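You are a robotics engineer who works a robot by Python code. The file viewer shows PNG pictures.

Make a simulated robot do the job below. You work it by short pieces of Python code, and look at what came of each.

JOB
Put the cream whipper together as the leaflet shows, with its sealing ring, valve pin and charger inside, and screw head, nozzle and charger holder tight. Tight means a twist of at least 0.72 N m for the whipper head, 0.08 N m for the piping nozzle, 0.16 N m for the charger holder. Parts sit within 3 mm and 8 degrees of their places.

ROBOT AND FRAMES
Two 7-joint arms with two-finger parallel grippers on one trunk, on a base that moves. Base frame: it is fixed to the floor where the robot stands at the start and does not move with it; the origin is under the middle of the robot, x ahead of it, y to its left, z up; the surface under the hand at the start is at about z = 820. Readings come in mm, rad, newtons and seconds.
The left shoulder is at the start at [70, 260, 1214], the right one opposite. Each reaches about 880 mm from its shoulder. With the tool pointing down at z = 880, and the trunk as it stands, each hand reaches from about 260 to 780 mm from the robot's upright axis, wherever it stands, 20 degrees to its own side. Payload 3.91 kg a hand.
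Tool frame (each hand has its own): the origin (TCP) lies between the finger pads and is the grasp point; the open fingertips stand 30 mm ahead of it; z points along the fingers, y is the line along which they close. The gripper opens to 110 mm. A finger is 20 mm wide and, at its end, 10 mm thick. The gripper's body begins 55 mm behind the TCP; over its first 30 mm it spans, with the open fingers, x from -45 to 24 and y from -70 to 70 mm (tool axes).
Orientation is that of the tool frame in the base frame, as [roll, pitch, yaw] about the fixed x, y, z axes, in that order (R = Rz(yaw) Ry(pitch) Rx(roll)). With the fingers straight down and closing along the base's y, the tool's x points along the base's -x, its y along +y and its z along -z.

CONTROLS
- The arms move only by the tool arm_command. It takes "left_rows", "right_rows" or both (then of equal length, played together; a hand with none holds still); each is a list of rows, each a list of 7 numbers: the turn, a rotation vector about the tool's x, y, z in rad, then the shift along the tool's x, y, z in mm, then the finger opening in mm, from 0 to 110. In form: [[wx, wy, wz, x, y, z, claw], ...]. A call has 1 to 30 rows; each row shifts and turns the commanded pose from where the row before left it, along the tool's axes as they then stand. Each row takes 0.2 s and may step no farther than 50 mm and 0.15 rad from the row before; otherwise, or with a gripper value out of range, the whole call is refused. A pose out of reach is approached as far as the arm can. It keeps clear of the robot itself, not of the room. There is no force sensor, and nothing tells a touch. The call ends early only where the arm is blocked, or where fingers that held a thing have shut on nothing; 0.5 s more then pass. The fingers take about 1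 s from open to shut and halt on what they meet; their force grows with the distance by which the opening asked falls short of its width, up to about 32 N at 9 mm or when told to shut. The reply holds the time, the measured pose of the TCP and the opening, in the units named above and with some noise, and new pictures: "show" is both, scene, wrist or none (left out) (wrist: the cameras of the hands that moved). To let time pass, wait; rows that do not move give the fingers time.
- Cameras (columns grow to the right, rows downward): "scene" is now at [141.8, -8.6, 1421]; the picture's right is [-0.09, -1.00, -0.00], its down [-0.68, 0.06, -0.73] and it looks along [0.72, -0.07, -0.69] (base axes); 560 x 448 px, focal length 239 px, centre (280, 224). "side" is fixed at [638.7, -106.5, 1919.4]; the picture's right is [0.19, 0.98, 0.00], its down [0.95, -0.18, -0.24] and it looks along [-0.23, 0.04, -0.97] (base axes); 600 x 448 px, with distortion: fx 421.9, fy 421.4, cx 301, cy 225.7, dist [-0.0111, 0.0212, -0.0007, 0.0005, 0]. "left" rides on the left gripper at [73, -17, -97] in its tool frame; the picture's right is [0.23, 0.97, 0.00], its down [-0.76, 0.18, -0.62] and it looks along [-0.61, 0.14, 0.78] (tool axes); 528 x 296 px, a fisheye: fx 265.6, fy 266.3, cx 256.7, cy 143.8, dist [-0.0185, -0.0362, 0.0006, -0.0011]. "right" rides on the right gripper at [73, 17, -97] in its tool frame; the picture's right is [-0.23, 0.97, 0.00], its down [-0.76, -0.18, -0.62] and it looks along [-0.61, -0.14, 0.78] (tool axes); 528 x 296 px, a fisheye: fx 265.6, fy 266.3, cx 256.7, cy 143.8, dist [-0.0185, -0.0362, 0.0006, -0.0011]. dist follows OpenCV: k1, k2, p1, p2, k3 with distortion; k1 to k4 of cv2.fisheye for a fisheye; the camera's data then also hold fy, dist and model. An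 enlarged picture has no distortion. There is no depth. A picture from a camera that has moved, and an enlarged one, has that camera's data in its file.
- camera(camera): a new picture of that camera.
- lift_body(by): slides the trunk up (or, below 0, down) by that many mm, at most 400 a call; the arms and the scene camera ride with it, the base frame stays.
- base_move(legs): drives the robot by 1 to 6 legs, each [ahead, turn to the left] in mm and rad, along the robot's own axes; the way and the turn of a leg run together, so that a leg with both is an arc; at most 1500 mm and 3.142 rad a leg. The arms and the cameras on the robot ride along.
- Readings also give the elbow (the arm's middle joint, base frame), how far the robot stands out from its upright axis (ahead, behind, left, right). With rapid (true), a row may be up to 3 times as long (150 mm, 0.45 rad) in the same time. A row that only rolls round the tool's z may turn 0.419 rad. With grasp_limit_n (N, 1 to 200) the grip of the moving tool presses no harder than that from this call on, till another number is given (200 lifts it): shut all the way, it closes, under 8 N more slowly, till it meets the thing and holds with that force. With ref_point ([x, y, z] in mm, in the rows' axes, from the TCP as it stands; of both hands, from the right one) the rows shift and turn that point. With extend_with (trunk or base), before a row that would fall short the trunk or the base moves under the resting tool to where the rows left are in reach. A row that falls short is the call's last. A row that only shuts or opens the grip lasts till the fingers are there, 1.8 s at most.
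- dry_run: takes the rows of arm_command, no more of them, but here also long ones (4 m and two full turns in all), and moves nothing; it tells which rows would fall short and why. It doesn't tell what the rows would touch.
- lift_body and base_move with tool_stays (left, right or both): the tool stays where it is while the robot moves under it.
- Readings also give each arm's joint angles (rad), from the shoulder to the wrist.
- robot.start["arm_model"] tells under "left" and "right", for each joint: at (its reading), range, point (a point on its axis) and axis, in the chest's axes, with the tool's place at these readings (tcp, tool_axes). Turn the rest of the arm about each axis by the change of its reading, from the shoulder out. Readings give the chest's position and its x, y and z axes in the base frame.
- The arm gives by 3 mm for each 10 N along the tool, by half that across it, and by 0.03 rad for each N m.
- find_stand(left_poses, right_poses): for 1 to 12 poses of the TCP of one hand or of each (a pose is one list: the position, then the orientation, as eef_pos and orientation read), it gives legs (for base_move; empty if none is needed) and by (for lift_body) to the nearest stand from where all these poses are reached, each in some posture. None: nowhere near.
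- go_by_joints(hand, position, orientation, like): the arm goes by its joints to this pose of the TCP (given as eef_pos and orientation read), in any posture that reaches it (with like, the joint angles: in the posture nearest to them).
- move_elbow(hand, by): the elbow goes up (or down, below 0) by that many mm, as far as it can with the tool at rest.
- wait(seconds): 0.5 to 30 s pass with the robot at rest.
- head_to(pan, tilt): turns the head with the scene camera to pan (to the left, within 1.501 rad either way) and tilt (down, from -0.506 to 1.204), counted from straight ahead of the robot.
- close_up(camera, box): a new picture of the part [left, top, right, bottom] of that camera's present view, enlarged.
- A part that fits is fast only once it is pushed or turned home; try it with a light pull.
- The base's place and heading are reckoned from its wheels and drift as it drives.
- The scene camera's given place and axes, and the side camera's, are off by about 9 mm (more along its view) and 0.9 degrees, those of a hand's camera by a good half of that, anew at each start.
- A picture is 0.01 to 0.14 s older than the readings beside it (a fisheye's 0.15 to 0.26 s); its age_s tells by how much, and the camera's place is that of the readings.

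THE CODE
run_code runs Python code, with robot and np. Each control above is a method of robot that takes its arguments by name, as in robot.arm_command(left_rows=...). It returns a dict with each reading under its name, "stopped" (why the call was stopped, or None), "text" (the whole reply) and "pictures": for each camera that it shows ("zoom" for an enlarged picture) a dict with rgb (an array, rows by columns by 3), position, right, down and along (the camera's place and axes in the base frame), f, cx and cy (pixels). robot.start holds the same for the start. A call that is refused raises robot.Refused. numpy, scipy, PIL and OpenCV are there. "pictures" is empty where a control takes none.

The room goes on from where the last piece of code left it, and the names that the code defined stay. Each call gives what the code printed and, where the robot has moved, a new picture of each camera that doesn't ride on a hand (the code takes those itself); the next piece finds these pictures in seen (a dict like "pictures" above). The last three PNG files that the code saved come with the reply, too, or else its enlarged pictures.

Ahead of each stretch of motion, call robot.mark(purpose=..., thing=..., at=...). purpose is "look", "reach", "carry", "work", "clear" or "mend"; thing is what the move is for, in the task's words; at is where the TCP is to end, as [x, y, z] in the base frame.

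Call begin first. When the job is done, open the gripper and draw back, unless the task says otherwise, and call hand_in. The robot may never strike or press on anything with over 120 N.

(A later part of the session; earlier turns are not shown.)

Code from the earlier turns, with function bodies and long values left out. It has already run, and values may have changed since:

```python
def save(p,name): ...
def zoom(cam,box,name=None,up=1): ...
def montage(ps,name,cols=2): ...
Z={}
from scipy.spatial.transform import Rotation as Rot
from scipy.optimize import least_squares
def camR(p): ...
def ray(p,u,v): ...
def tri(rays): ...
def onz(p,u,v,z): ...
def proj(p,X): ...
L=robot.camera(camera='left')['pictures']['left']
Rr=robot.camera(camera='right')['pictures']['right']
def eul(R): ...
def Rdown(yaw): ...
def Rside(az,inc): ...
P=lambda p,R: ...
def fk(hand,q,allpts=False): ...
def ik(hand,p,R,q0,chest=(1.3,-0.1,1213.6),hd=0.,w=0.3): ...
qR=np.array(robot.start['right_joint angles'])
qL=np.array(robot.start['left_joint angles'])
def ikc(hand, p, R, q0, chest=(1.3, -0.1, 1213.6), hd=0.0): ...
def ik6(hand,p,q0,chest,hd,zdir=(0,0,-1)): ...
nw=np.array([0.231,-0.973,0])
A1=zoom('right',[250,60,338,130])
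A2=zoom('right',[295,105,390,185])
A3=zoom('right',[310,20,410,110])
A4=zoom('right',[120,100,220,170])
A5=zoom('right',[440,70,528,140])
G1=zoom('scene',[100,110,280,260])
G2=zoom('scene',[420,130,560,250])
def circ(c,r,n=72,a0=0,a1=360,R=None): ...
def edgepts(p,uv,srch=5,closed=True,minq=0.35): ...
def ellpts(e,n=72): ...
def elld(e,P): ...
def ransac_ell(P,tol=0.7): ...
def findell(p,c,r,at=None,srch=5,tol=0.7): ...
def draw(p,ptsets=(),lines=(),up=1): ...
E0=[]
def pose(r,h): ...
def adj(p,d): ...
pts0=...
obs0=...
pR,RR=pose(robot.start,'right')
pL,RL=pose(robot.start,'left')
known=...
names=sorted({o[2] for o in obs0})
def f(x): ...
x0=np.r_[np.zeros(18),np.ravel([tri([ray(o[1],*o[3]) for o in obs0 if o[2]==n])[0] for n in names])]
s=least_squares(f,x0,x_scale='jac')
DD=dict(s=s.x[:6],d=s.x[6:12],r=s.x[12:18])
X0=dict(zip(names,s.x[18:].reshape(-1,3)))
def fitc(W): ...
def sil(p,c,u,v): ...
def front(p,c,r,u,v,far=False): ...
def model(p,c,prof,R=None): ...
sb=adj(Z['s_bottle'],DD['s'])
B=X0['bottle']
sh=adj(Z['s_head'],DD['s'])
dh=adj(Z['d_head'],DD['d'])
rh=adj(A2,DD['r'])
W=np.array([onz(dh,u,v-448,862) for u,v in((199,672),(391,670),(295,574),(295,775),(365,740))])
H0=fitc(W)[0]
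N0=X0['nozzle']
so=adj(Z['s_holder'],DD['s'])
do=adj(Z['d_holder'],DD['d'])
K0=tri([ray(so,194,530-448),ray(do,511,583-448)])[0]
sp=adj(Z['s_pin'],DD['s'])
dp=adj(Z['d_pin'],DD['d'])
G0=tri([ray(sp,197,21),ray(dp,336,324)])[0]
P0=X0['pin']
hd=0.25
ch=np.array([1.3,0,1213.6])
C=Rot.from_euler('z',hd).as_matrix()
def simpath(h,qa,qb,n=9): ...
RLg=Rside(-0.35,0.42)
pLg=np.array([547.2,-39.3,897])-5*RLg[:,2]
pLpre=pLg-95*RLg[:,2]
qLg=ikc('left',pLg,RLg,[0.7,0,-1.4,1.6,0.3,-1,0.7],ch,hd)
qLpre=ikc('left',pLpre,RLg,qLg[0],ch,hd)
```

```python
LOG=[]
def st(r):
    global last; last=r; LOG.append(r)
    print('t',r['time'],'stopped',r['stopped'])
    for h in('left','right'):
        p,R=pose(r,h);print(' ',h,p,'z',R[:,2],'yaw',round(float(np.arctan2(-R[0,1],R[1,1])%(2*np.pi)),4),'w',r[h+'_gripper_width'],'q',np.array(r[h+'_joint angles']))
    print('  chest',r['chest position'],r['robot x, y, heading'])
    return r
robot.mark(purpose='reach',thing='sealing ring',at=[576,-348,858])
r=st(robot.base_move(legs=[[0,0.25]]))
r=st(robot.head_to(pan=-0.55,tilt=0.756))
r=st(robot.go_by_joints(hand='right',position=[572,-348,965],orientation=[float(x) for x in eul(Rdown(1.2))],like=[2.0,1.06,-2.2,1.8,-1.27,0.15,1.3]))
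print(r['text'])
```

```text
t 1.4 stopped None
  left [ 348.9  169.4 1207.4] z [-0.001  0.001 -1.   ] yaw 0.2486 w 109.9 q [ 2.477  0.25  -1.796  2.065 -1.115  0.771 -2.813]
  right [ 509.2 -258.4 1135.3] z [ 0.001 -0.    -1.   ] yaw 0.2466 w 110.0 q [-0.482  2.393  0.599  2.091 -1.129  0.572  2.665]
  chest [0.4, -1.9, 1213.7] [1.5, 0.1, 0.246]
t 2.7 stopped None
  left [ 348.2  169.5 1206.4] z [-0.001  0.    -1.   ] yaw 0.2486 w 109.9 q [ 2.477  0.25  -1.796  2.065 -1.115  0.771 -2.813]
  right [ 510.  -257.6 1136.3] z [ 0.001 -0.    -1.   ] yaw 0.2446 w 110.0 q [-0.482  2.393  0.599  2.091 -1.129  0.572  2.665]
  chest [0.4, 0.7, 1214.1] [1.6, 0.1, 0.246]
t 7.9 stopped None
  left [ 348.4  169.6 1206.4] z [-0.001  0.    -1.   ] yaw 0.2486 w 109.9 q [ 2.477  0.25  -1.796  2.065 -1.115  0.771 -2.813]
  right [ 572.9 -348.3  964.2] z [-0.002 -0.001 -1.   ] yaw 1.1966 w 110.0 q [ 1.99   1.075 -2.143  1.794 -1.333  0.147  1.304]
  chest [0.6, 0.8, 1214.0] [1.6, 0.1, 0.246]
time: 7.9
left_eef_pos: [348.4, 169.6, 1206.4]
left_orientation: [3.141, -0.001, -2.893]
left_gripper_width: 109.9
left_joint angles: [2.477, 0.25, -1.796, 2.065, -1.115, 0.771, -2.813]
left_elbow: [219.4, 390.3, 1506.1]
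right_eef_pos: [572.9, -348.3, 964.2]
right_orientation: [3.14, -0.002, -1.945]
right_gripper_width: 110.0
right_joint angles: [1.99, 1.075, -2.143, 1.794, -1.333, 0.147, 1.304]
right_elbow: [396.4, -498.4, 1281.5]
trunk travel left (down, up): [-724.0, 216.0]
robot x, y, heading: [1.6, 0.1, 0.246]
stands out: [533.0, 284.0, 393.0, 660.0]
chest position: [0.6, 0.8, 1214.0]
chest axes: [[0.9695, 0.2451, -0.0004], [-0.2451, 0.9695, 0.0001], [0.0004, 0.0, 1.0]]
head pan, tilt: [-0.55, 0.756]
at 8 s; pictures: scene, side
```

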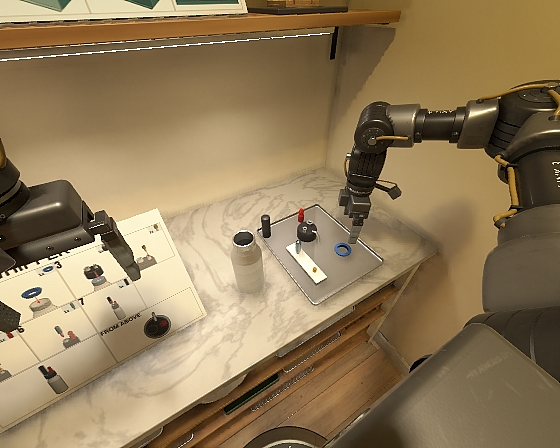

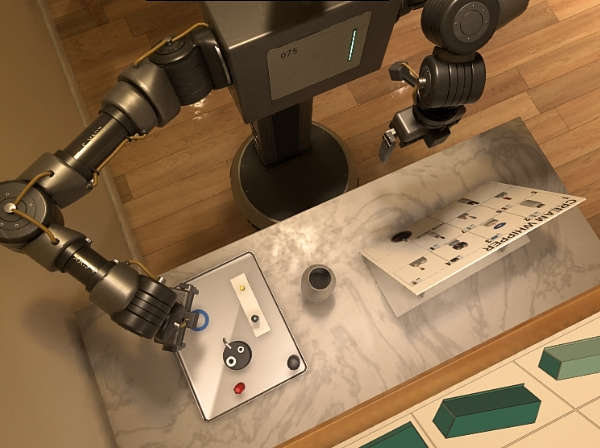

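```python
def rawproj(p,X):
    c=(np.atleast_2d(X)-p['position'])@camR(p)
    if p.get('model')=='fisheye':
        rr=np.hypot(c[:,0],c[:,1]);th=np.arctan2(rr,c[:,2]);k=p['dist'];td=th*(1+k[0]*th**2+k[1]*th**4+k[2]*th**6+k[3]*th**8)
        return np.c_[p['cx']+p['f']*td*c[:,0]/rr,p['cy']+p['fy']*td*c[:,1]/rr]
    return proj(p,X)
CK=dict(scene='s',side='d',right='r',left='l');DD['l']=np.zeros(6)
def look(cam,X,rad):
    p=adj(robot.camera(camera=cam)['pictures'][cam],DD[CK[cam]]);H,W=p['rgb'].shape[:2]
    X=np.array(X,float);c=rawproj(p,X)[0];h=max(rad/np.linalg.norm(X-p['position'])*p['f'],8)
    asp=1 if cam in('left','right') else W/H
    b=[int(max(0,c[0]-h*asp)),int(max(0,c[1]-h)),int(min(W,c[0]+h*asp+1)),int(min(H,c[1]+h+1))]
    return zoom(cam,b)
for i in range(4):
    r=robot.camera(camera='right');p=r['pictures']['right'];print(p['position'],p['along'].tolist(),r['taken'],r['text'])
V1=dict(full=p,ring=look('right',X0['ring'],36),head=look('right',[*H0,855],55),pin=look('right',X0['pin'],45),charger=look('right',G0-[0,0,30],50),nozzle=look('right',N0-[0,0,25],45),bottle=look('right',X0['bottle'],50))
for k,p in V1.items(): print(k,p['position'],p['f'])
montage(list(V1.values()),'a.png',3)
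```

```text
[ 529.5 -409.2 1062.4] [0.3538, 0.5116, -0.783]  taken
[ 529.5 -409.2 1062.4] [0.3538, 0.5116, -0.783]  taken
[ 529.5 -409.2 1062.4] [0.3538, 0.5116, -0.783]  taken
[ 529.5 -409.2 1062.4] [0.3538, 0.5116, -0.783]  taken
full [ 529.5 -409.2 1062.4] 265.6
ring [ 529.5 -409.2 1062.4] 1503.8
head [ 529.5 -409.2 1062.4] 1314.8
pin [ 529.5 -409.2 1062.4] 1271.6
charger [ 529.5 -409.2 1062.4] 1412.9
nozzle [ 529.5 -409.2 1062.4] 1612.4
bottle [ 529.5 -409.2 1062.4] 922.4
at 8 s; pictures: a.png
```

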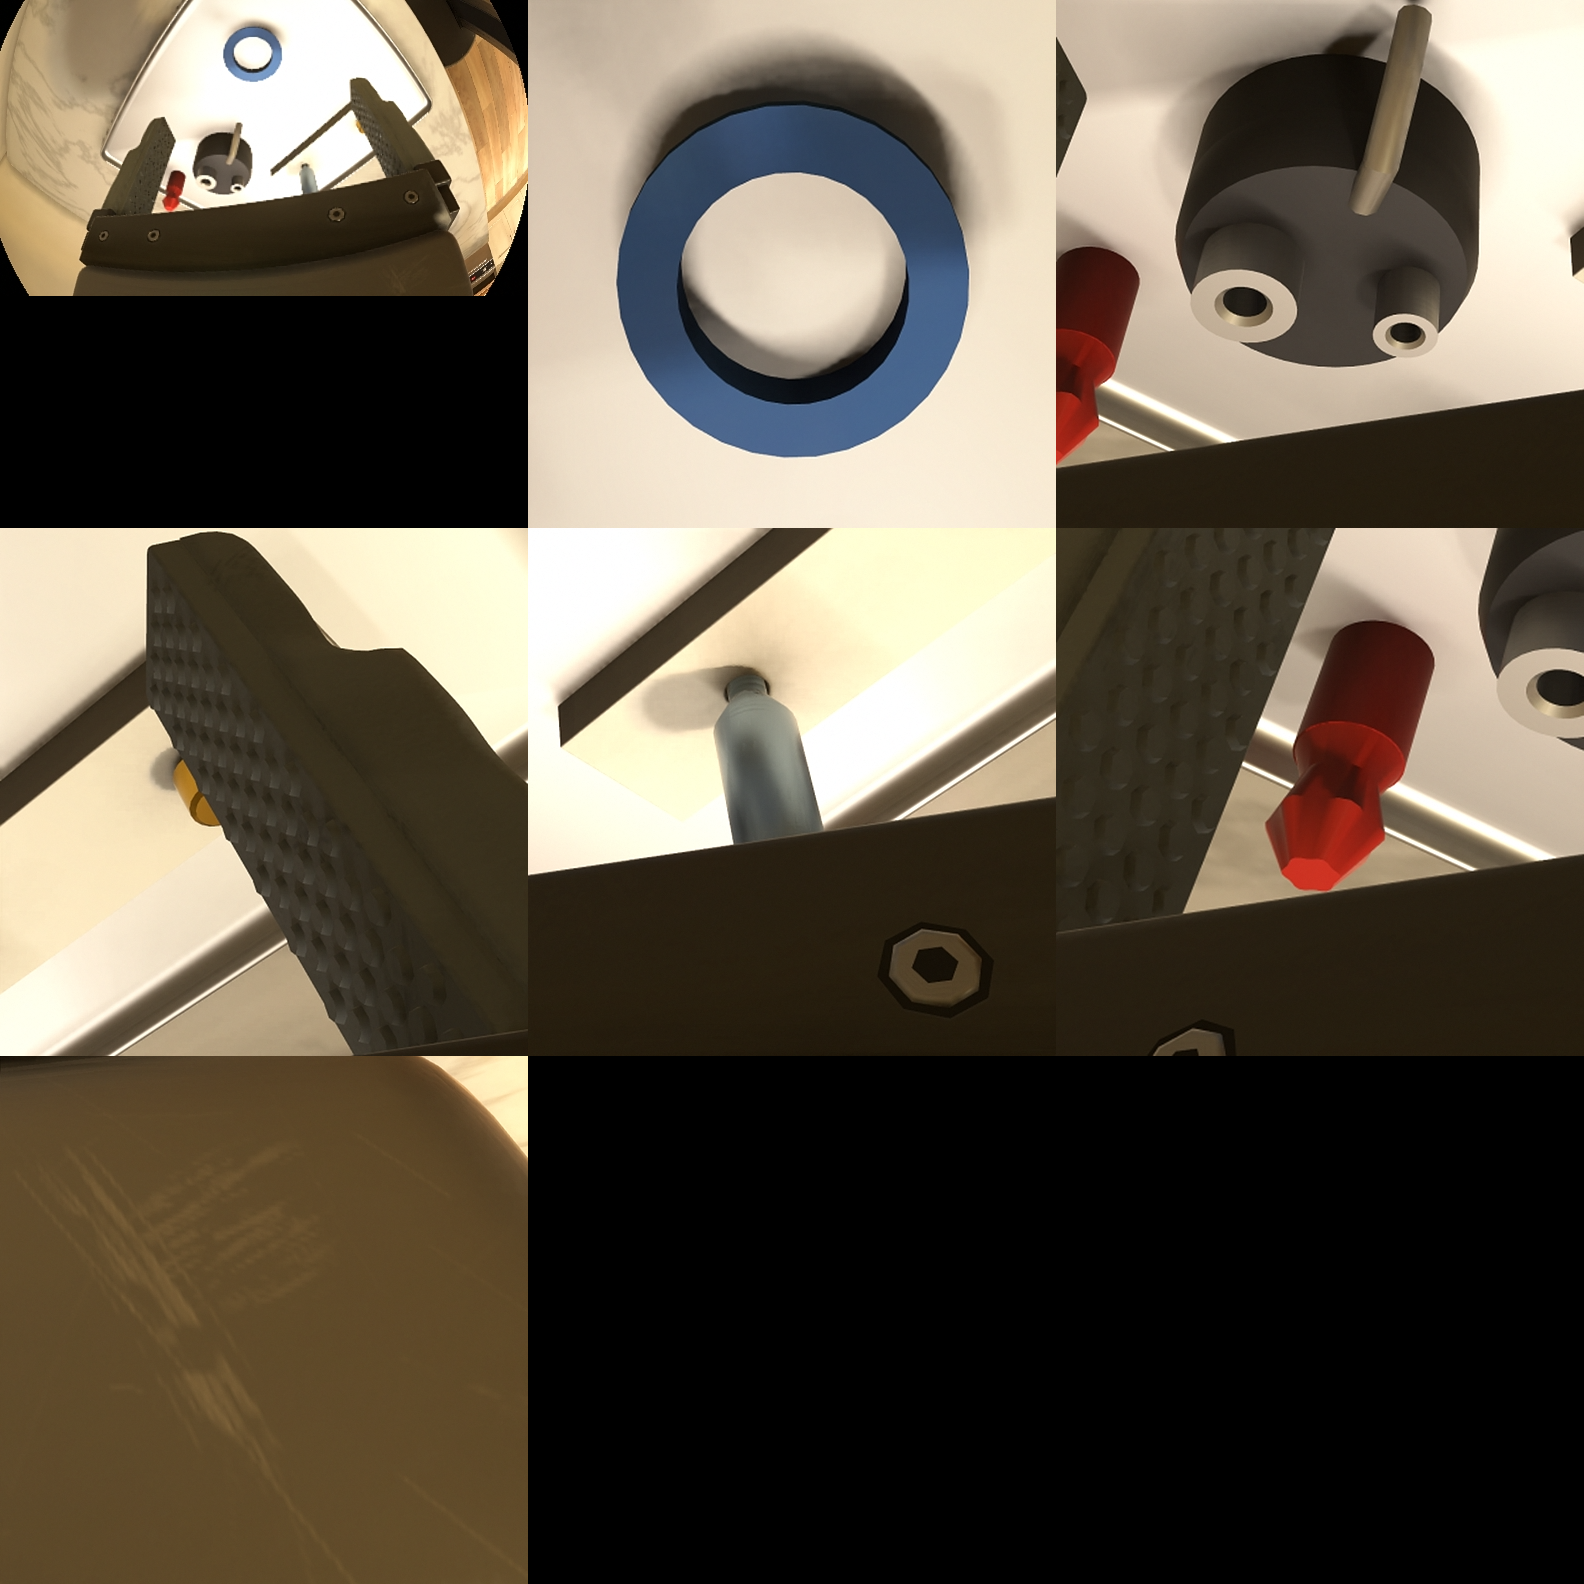

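```python
for r_,p in((robot.start,Rr),(last,V1['full'])):
    t,R=pose(r_,'right');print(R.T@(p['position']-t),(R.T@camR(p)).T.round(4).tolist())
Lp=robot.camera(camera='left')['pictures']['left']
for r_,p in((robot.start,L),(last,Lp)):
    t,R=pose(r_,'left');print(R.T@(p['position']-t),(R.T@camR(p)).T.round(4).tolist())
Z1={n:look('scene',X,rad) for n,X,rad in(('bottle',X0['bottle']-[0,0,10],70),('ring',X0['ring'],80),('head',[*H0,860],80),('pin',X0['pin'],80),('charger',G0,80),('holder',K0-[0,0,40],80))}
ims=[]
for n,prof in(('bottle',[(X0['bottle'],24),(X0['bottle'],27)]),('ring',[(X0['ring'],27.1),(X0['ring'],17.8)]),('head',[(X0['bigport'],11.2),(X0['smallport'],7),(N0,4)]),('pin',[(P0,5)])):
    q=adj(Z1[n],DD['s']);ims.append(draw(q,lines=[proj(q,circ(c,r)) for c,r in prof]))
for n,prof in(('ring',[(X0['ring'],27.1),(X0['ring'],17.8)]),('head',[(X0['bigport'],11.2),(X0['smallport'],7)])):
    q=adj(V1[n],DD['r']);ims.append(draw(q,lines=[proj(q,circ(c,r)) for c,r in prof]))
montage(ims,'a.png',3)
```

```text
[ 73.993  18.202 -98.037] [[-0.2271, 0.9739, 0.0001], [-0.7632, -0.1779, -0.6211], [-0.6049, -0.1411, 0.7837]]
[ 72.746  18.292 -98.026] [[-0.2295, 0.9733, 0.0005], [-0.7608, -0.1791, -0.6238], [-0.6071, -0.1436, 0.7816]]
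[ 73.71  -16.714 -96.69 ] [[0.2286, 0.9735, -0.0006], [-0.7625, 0.1787, -0.6218], [-0.6052, 0.1426, 0.7832]]
[ 72.8   -17.288 -97.238] [[0.2262, 0.9741, -0.0007], [-0.7626, 0.1766, -0.6223], [-0.6061, 0.1413, 0.7828]]
at 8 s; pictures: a.png
```

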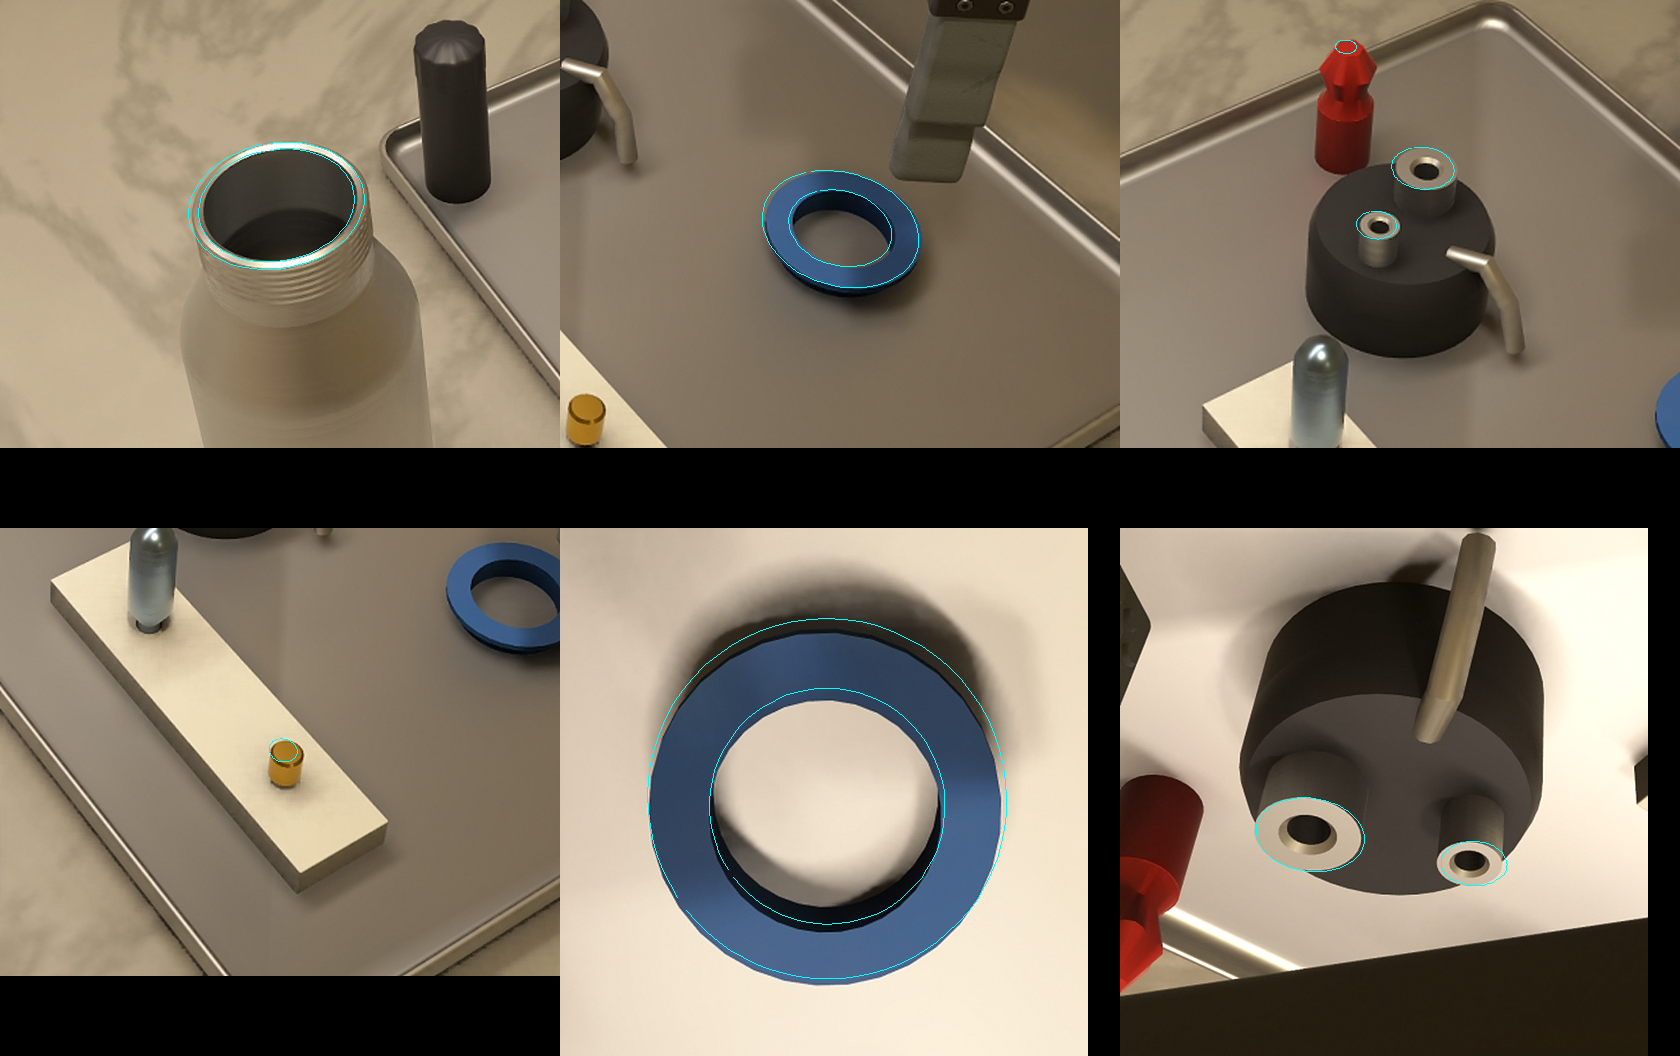

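```python
MP={'right':np.array([73.03,17.1,-97.2]),'left':np.array([73.03,-17.1,-97.2])}
MR={'right':camR(dict(right=[-0.228,0.9737,0],down=[-0.7623,-0.1785,-0.6221],along=[-0.6057,-0.1418,0.7829])),'left':camR(dict(right=[0.228,0.9737,0],down=[-0.7623,0.1785,-0.6221],along=[-0.6057,0.1418,0.7829]))}
def tcp_of(p,h='right'):
    R=camR(p)@MR[h].T;return np.array(p['position'])-R@MP[h],R
def tcp(h='right'): return tcp_of(robot.camera(camera=h)['pictures'][h],h)
def yawof(R): return float(np.arctan2(-R[0,1],R[1,1])%(2*np.pi))
print(tcp(),yawof(tcp()[1]))
FE={'ring':np.r_[X0['ring'],27.1],'ringin':np.r_[X0['ring'],17.8],'bigport':np.r_[X0['bigport'],11.2],'smallport':np.r_[X0['smallport'],7.0]}
for n in('bottle','nozzle','pin','c1','c2'): FE[n]=X0[n].copy()
OBS=[]
for v,p,n,Pp in E0:
    n=dict(big='bigport',small='smallport').get(n,n)
    if len(FE[n])==4: OBS.append((v[0],p,n,Pp,v!='d'))
for c,p,n,uv in obs0:
    if len(FE[n])==3: OBS.append((c,p,n,np.array(uv)+.5,c!='d'))
def addc(c,p,n,srch=5,at=None,tol=0.7):
    q=adj(p,DD[c]);Pp=findell(q,FE[n][:3],FE[n][3],srch=srch,at=at,tol=tol);OBS.append((c,p,n,Pp,False));return Pp
for c,V in(('s',Z1),('r',V1)):
    for k,n in(('ring','ring'),('ring','ringin'),('head','bigport'),('head','smallport')):
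        Pp=addc(c,V[k],n,srch=16 if(c,k)==('r','ring') else 5,tol=1 if c=='r' else .7);print(c,n,len(Pp))
OBS+=[('s',Z1['bottle'],'bottle',np.array([280,204.]),False),('s',Z1['pin'],'pin',np.array([286.5,224.5]),False),('s',Z1['pin'],'c1',np.array([388,293.5]),False),('s',Z1['pin'],'c2',np.array([50.5,53]),False),('s',Z1['head'],'nozzle',np.array([227,48]),False),('r',V1['nozzle'],'nozzle',np.array([254,346]),False),('r',V1['charger'],'c2',np.array([153,293]),False)]
TIP=[(A4,[10,-55,30],(253,178)),(A4,[-10,-55,30],(319,300)),(A3,[10,55,30],(170,365)),(A3,[-10,55,30],(168,482))]
DRIFT=np.zeros(3)
def cres(q,Pp,c,r,R=None):
    d=np.c_[(Pp[:,0]-q['cx'])/q['f'],(Pp[:,1]-q['cy'])/q['f'],np.ones(len(Pp))]@camR(q).T;o=np.array(q['position'])
    n=np.array([0,0,1.]) if R is None else R[:,2]
    W=o+d*(((c-o)@n)/(d@n))[:,None];e=W-c;k=np.linalg.norm(e,axis=1);Wn=c+e/k[:,None]*r
    return np.sign(k-r)*np.linalg.norm(proj(q,Wn)-Pp,axis=1)
def BA(verbose=True):
    global DRIFT
    ns=sorted({o[2] for o in OBS});ix=np.cumsum([21]+[len(FE[n]) for n in ns])
    def f(x,rep=False):
        d=dict(s=x[:6],d=x[6:12],r=x[12:18]);X={n:x[ix[i]:ix[i+1]] for i,n in enumerate(ns)};res=[];Rd=Rot.from_euler('z',x[20]).as_matrix()
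        for c,p,n,uv,old in OBS:
            q=adj(p,d[c])
            if old:
                q['position']=Rd@q['position']+[x[18],x[19],0]
                for k in('right','down','along'): q[k]=Rd@q[k]
            if len(X[n])==3: e=proj(q,X[n])[0]-uv;res.append(e/1.2)
            else: e=cres(q,uv,X[n][:3],X[n][3]);res.append(e/0.5*np.sqrt(6/120)*(0.5 if old else 1))
            if rep: print(c,n,int(old),round(float(np.sqrt(np.mean(e**2))),2),end=' | ')
        for p,Xt,uv in TIP:
            t,R=tcp_of(p);res.append((proj(adj(p,d['r']),t+R@Xt)[0]-uv)/5)
            if rep: print('tip',res[-1]*5,end=' ')
        for c,s in(('s',1),('d',1),('r',.55)): res.append(d[c]/(s*np.array([5,5,8,.009,.009,.009])))
        res.append(x[18:21]/[3,3,.005]);return np.concatenate(res)
    x0=np.concatenate([DD['s'],DD['d'],DD['r'],DRIFT]+[FE[n] for n in ns])
    s=least_squares(f,x0,x_scale='jac',max_nfev=12);x=s.x;sd=np.sqrt(np.diag(np.linalg.pinv(s.jac.T@s.jac)))
    DD.update(s=x[:6],d=x[6:12],r=x[12:18]);DRIFT=x[18:21]
    for i,n in enumerate(ns): FE[n]=x[ix[i]:ix[i+1]]
    if verbose:
        f(x,True);print();print(DD,DRIFT,'sd r',sd[12:18])
        for i,n in enumerate(ns): print(n,FE[n],sd[ix[i]:ix[i+1]].round(2))
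BA()
```

```text
(array([ 572.155, -347.521,  965.19 ]), array([[-0.367, -0.93 , -0.001],
       [-0.93 ,  0.367,  0.   ],
       [-0.   ,  0.001, -1.   ]])) 1.1949975453803907
s ring 116
s ringin 118
s bigport 115
s smallport 120
r ring 115
r ringin 117
r bigport 84
r smallport 80
s bigport 1 0.17 | d bigport 0 0.13 | s smallport 1 0.18 | d smallport 0 0.1 | s ring 1 0.31 | d ring 0 0.53 | s ringin 1 0.44 | d ringin 0 0.27 | r ring 1 0.42 | r ringin 1 0.3 | r bigport 1 0.27 | r smallport 1 0.1 | s bottle 1 0.11 | d bottle 0 0.72 | s nozzle 1 0.79 | d nozzle 0 0.59 | s pin 1 0.41 | d pin 0 0.31 | s c1 1 1.11 | d c1 0 0.77 | s c2 1 0.64 | d c2 0 0.8 | r pin 1 0.39 | r nozzle 1 0.59 | r c1 1 1.95 | r bottle 1 1.37 | s ring 0 0.28 | s ringin 0 0.16 | s bigport 0 0.15 | s smallport 0 0.11 | r ring 0 0.39 | r ringin 0 0.25 | r bigport 0 0.18 | r smallport 0 0.22 | s bottle 0 0.31 | s pin 0 0.48 | s c1 0 0.46 | s c2 0 0.35 | s nozzle 0 1.56 | r nozzle 0 0.37 | r c2 0 0.4 | tip [-0.594  1.038] tip [-0.878  1.049] tip [-1.579 -3.385] tip [0.323 2.693] 
{'s': array([-7.148, -6.509,  0.921,  0.001, -0.014, -0.001]), 'd': array([ 4.077, -0.44 , -5.609, -0.002,  0.008,  0.001]), 'r': array([-0.341, -1.186, -3.985,  0.005,  0.003, -0.001]), 'l': array([0., 0., 0., 0., 0., 0.])} [ 1.467  1.003 -0.002] sd r [0.498 0.467 0.789 0.002 0.002 0.002]
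bigport [ 688.701 -273.771  871.396   11.238] [0.52 0.64 0.97 0.05]
bottle [ 548.339  -35.672 1007.39 ] [0.86 0.86 1.13]
c1 [ 491.389 -251.907  833.423] [0.38 0.43 1.15]
c2 [ 634.974 -171.282  834.113] [0.49 0.68 1.07]
nozzle [ 755.014 -268.034  876.95 ] [0.71 0.81 1.07]
pin [ 519.567 -223.016  849.836] [0.42 0.47 1.12]
ring [ 576.402 -347.002  831.297   27.29 ] [0.39 0.38 0.98 0.06]
ringin [ 576.347 -347.059  831.451   17.972] [0.39 0.38 0.98 0.05]
smallport [ 666.034 -246.933  871.381    7.062] [0.48 0.62 0.96 0.04]
at 8 s; pictures: none, as the robot has not moved
```

```python
B=FE['bottle'].copy()
RLg=Rside(-0.35,0.42);pLg=np.array([B[0],B[1],893])-5*RLg[:,2];pLpre=pLg-95*RLg[:,2]
robot.mark(purpose='reach',thing='whipper bottle',at=[float(x) for x in pLg])
try:
    r=st(robot.go_by_joints(hand='left',position=[float(x) for x in pLpre],orientation=[float(x) for x in eul(RLg)],like=[0.5,0.0,-1.4,2.0,0.8,-1.1,0.1]))
    LV=robot.camera(camera='left')['pictures']['left'];LZ=zoom('left',[100,0,430,296])
    montage([LV,draw(LZ,lines=model(LZ,B,[(40,820),(40,893),(40,950),(27,1007)])),look('scene',pLg,170),look('side',pLg,170)],'a.png')
except robot.Refused as e: print('refused',e)
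```

```text
t 12.5 stopped None
  left [462.   -4.3 933.8] z [ 0.858 -0.315 -0.406] yaw 5.9311 w 109.9 q [ 0.653  0.014 -1.604  1.997  1.185 -1.159 -0.054]
  right [ 573.  -348.7  964.6] z [-0.002 -0.001 -1.   ] yaw 1.1946 w 110.0 q [ 1.99   1.075 -2.143  1.792 -1.335  0.147  1.302]
  chest [0.4, 0.6, 1213.9] [1.6, 0.1, 0.246]
at 12 s; pictures: scene, side, a.png
```

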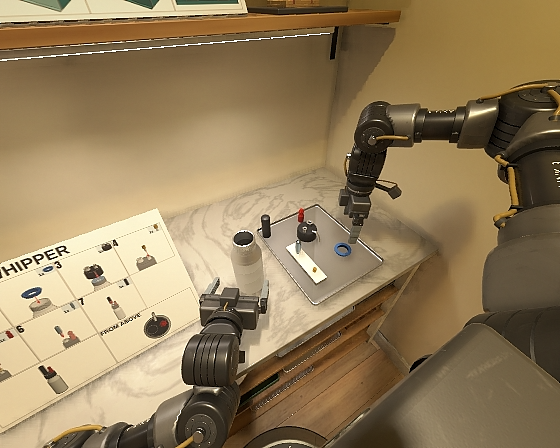

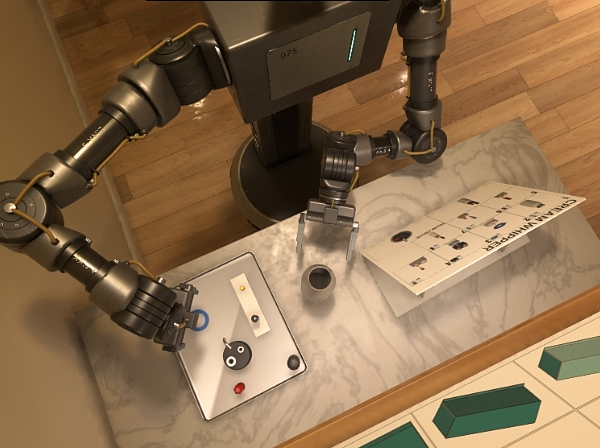

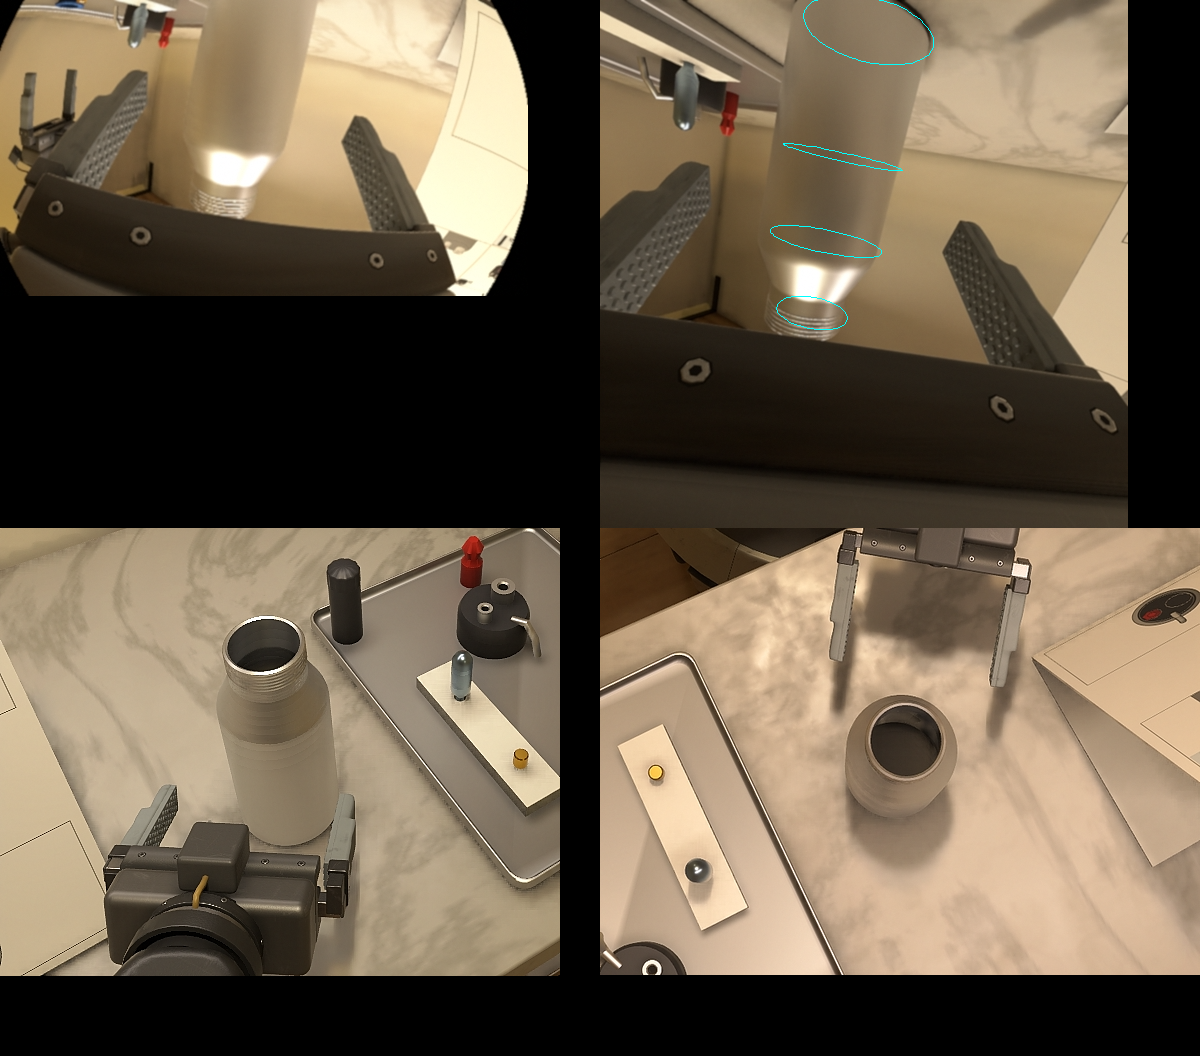

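```python
def tips(h,w):
    t,R=tcp(h);return [np.array([t+R@[x,s*w/2,z] for x,z in((10,0),(10,30),(-10,30),(-10,0))]) for s in(1,-1)]
ims=[]
for cam in('scene','side'):
    t,R=tcp('left');q=adj(look(cam,t+R@[0,0,20],65),DD[CK[cam]]);ims.append(draw(q,lines=[proj(q,x) for x in tips('left',110)]))
for cam in('scene','side'):
    t,R=tcp('right');q=adj(look(cam,t+R@[0,0,20],70),DD[CK[cam]]);ims.append(draw(q,lines=[proj(q,x) for x in tips('right',110)]))
montage(ims,'a.png')
print(tcp('left'),pLpre,RLg)
CMD={'left':[pLpre.copy(),RLg.copy(),110.],'right':[np.array([572,-348,965.]),Rdown(1.2),110.]}
def torows(h,poses):
    p,R,_=CMD[h];rows=[]
    for p2,R2,w in poses:
        rows.append([float(x) for x in np.r_[np.round(Rot.from_matrix(R.T@R2).as_rotvec(),7),np.round(R.T@(np.array(p2)-p),5),w]]);p,R=np.array(p2,float),R2
    return rows
def run(right=None,left=None,dry=False,**kw):
    a={}
    if right and left:
        n=max(len(right),len(left));right=right+[right[-1]]*(n-len(right));left=left+[left[-1]]*(n-len(left))
    for h,ps in(('right',right),('left',left)):
        if ps: a[h+'_rows']=torows(h,ps)
    if dry: print(robot.dry_run(**a)['text']);return
    r=robot.arm_command(**a,**kw);global last;last=r;LOG.append(r)
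    print('t',r['time'],'rows',len(right or left),'stopped',r['stopped'],'chest z',r['chest position'][2])
    for h,ps in(('right',right),('left',left)):
        if ps: CMD[h]=[np.array(ps[-1][0],float),ps[-1][1],ps[-1][2]]
    rep()
    return r
def rep():
    for h in('right','left'):
        t,R=tcp(h);print(' ',h,t.round(2),'yaw',round(yawof(R),4),'err',(t-CMD[h][0]).round(2),'rot err mrad',(1e3*Rot.from_matrix(R@CMD[h][1].T).as_rotvec()).round(1),'w',last[h+'_gripper_width'],'q',np.array(last[h+'_joint angles']) if h=='right' else '')
def path(wps,dyaw=0,w=None,h='right',v=38,rad=40,ywin=(0,1),wwin=(0,.6),slow=0.35,wmax=0.145):
    """flowing path through waypoints with rounded corners; turns by dyaw about the vertical on the way"""
    p0,R0,w0=CMD[h];w=w0 if w is None else w;Pq=[p0]+[np.array(x,float) for x in wps];D=[Pq[0]]
    for i in range(1,len(Pq)-1):
        a,b,c=Pq[i-1:i+2];la,lc=np.linalg.norm(a-b),np.linalg.norm(c-b);s_=b+(a-b)/la*min(rad,la*.5);e=b+(c-b)/lc*min(rad,lc*.5)
        D+=[(1-t)**2*s_+2*t*(1-t)*b+t*t*e for t in np.linspace(0,1,12)]
    D=np.array(D+[Pq[-1]]);S=np.r_[0,np.cumsum(np.linalg.norm(np.diff(D,axis=0),axis=1))];Lt=max(S[-1],1e-6)
    u=np.linspace(0,1,400);fy=np.clip((u-ywin[0])/(ywin[1]-ywin[0]),0,1)
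    vv=v*np.clip(slow+np.minimum(u,1-u)*Lt/(1.5*v),0,1)
    dt=np.maximum(np.diff(u)*Lt/vv[1:],np.abs(np.diff(fy)*dyaw)/wmax);T=np.r_[0,np.cumsum(dt)];n=max(1,int(np.ceil(T[-1])));out=[]
    for k in range(1,n+1):
        uu=np.interp(k/n*T[-1],T,u);pp=np.array([np.interp(uu*Lt,S,D[:,j]) for j in range(3)])
        out.append((pp,Rot.from_euler('z',dyaw*np.interp(uu,u,fy)).as_matrix()@R0,float(w if uu>=wwin[0] else w0)))
    return out
pLg=np.array([B[0],B[1],890])-12*RLg[:,2]
lp=path([pLg],h='left',v=20,w=100);rp=path([[*FE['ring'][:2],872]],dyaw=1.3,w=76,v=25)
print(len(lp),len(rp));run(rp,lp,dry=True)
```

```text
(array([462.641,  -4.279, 934.105]), array([[-0.38 ,  0.346,  0.858],
       [ 0.141,  0.938, -0.316],
       [-0.914,  0.001, -0.405]])) [462.566  -4.362 933.776] [[-0.383  0.343  0.858]
 [ 0.14   0.939 -0.313]
 [-0.913  0.    -0.408]]
6 10
every row is in reach
at 12 s; pictures: scene, side, a.png
```

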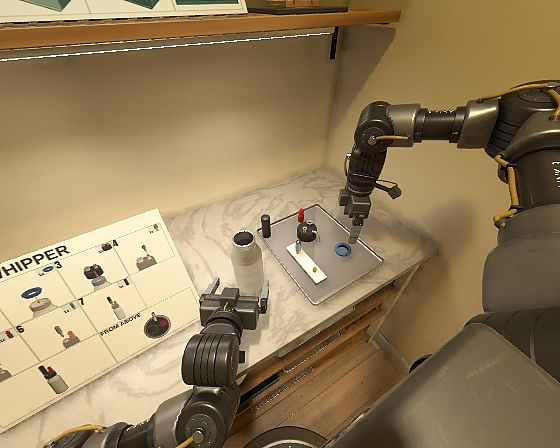

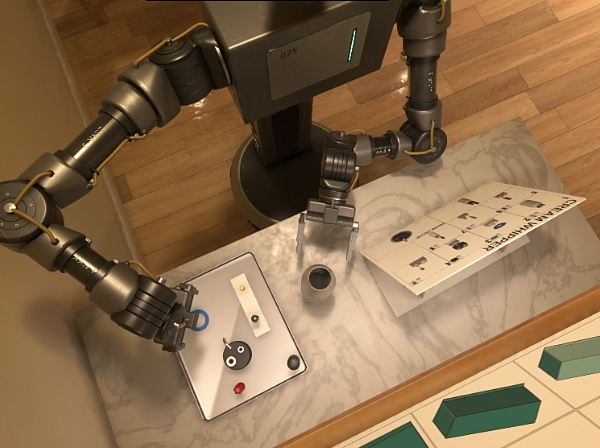

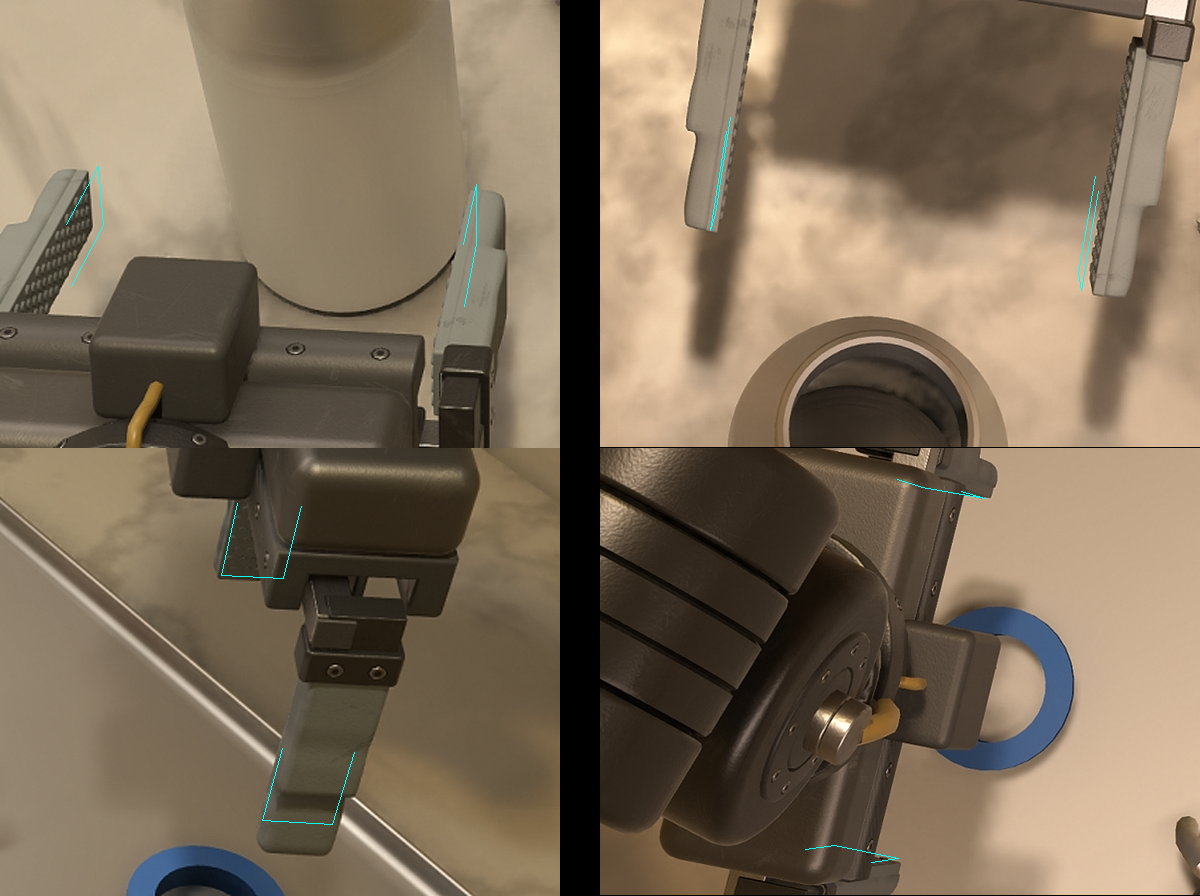

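```python
pLg=np.array([B[0],B[1],890])-12*RLg[:,2]-2.7*RLg[:,1]
lp=path([pLg],h='left',v=16,w=100);rp=path([[*FE['ring'][:2],872]],dyaw=1.35,w=74,v=25)
robot.mark(purpose='reach',thing='sealing ring (right hand) and whipper bottle (left hand)',at=[576,-347,854])
r=run(rp,lp)
V2=dict(full=robot.camera(camera='right')['pictures']['right'],ring=look('right',FE['ring'][:3],34))
q=adj(V2['ring'],DD['r']);ims=[V2['full'],draw(q,lines=[proj(q,circ(FE[n][:3],FE[n][3])) for n in('ring','ringin')]+[proj(q,x) for x in tips('right',last['right_gripper_width'])])]
for cam in('scene','side'):
    t,R=tcp('left');q=adj(look(cam,t+R@[0,0,20],65),DD[CK[cam]]);ims.append(draw(q,lines=[proj(q,x) for x in tips('left',last['left_gripper_width'])]))
montage(ims,'a.png')
```

```text
t 15.0 rows 10 stopped None chest z 1213.8
  right [ 575.8  -347.65  872.13] yaw 2.5543 err [-0.61 -0.65  0.13] rot err mrad [-0.5  5.   4.3] w 74.5 q [ 1.759  1.038 -2.162  1.702 -1.136  0.04  -0.093]
  left [538.42 -35.65 893.41] yaw 5.9308 err [ 1.3  -1.2  -1.48] rot err mrad [-0.5 -4.7 -2.4] w 100.1 q
at 15 s; pictures: scene, side, a.png
```

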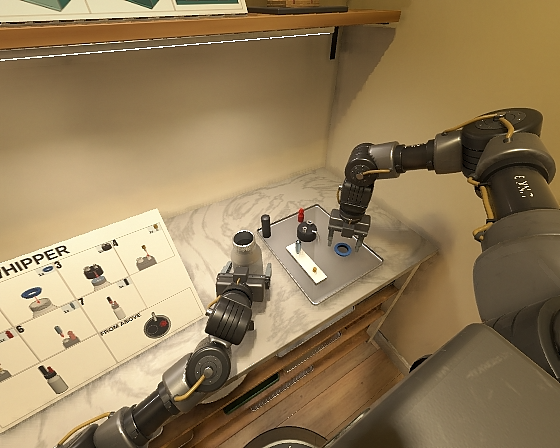

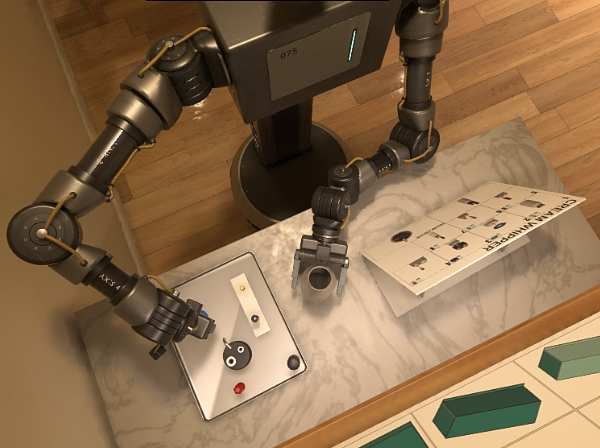

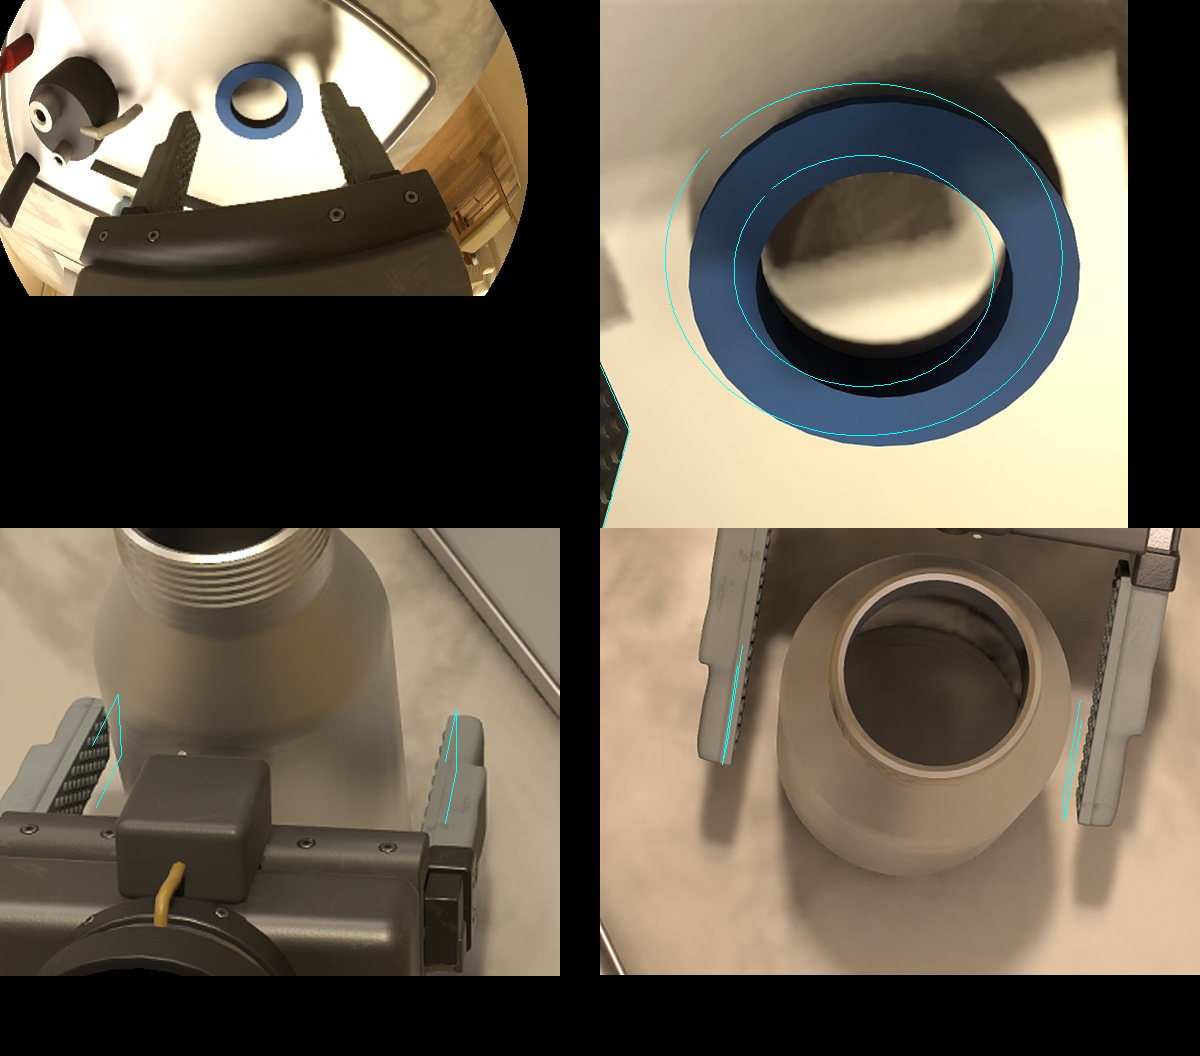

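```python
V2['head']=zoom('right',[20,90,80,150]);V2['f1']=zoom('right',[160,100,220,160]);V2['f2']=zoom('right',[300,70,360,130])
print([(k,p['f']) for k,p in V2.items()])
a=addc('r',V2['ring'],'ring',at=np.array([285,274]),srch=7,tol=1);b=addc('r',V2['ring'],'ringin',at=np.array([285,285]),srch=7,tol=1);print(len(a),len(b))
BA()
t,R=tcp();Z2=look('scene',t+R@[0,0,20],65);q=adj(Z2,DD['s'])
ims=[draw(V2['ring'],[a,b]),V2['head'],draw(q,lines=[proj(q,x) for x in tips('right',74.5)])]
for k in('f1','f2'):
    q=adj(V2[k],DD['r']);ims.append(draw(q,lines=[proj(q,x) for x in tips('right',74.5)]))
montage(ims,'a.png',3)
```

```text
[('full', 265.6), ('ring', 1148.1), ('head', 893.7), ('f1', 1969.7), ('f2', 1969.7)]
82 111
s bigport 1 0.24 | d bigport 0 0.13 | s smallport 1 0.18 | d smallport 0 0.11 | s ring 1 0.28 | d ring 0 0.48 | s ringin 1 0.47 | d ringin 0 0.3 | r ring 1 0.45 | r ringin 1 0.34 | r bigport 1 0.38 | r smallport 1 0.25 | s bottle 1 0.44 | d bottle 0 0.72 | s nozzle 1 0.94 | d nozzle 0 0.52 | s pin 1 0.5 | d pin 0 0.13 | s c1 1 1.26 | d c1 0 0.69 | s c2 1 0.84 | d c2 0 0.79 | r pin 1 0.15 | r nozzle 1 0.75 | r c1 1 2.12 | r bottle 1 1.5 | s ring 0 0.3 | s ringin 0 0.2 | s bigport 0 0.16 | s smallport 0 0.12 | r ring 0 0.4 | r ringin 0 0.48 | r bigport 0 0.2 | r smallport 0 0.24 | s bottle 0 0.5 | s pin 0 0.58 | s c1 0 0.4 | s c2 0 0.41 | s nozzle 0 1.63 | r nozzle 0 0.39 | r c2 0 0.36 | r ring 0 0.89 | r ringin 0 0.51 | tip [12.665 11.327] tip [11.353  7.039] tip [-12.723   2.244] tip [-8.268  4.668] 
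{'s': array([-9.728, -8.976,  1.047,  0.003, -0.006,  0.009]), 'd': array([ 0.227, -0.605, -6.684, -0.004,  0.012,  0.013]), 'r': array([ 0.733, -1.529, -7.986,  0.004, -0.006,  0.008]), 'l': array([0., 0., 0., 0., 0., 0.])} [ 2.524  0.273 -0.003] sd r [0.239 0.448 0.528 0.002 0.001 0.002]
bigport [ 687.845 -277.718  874.694   11.217] [0.24 0.2  0.66 0.04]
bottle [ 550.545  -38.418 1010.595] [0.74 0.6  0.99]
c1 [ 491.241 -253.303  836.515] [0.33 0.31 0.87]
c2 [ 635.59  -174.748  837.45 ] [0.33 0.31 0.76]
nozzle [ 754.064 -272.86   880.352] [0.44 0.34 0.77]
pin [ 519.694 -224.839  853.021] [0.35 0.29 0.85]
ring [ 574.939 -349.391  834.242   27.255] [0.15 0.09 0.61 0.04]
ringin [ 574.838 -349.419  834.517   17.909] [0.15 0.09 0.61 0.03]
smallport [ 665.562 -250.639  874.664    7.054] [0.22 0.19 0.66 0.04]
at 15 s; pictures: a.png
```

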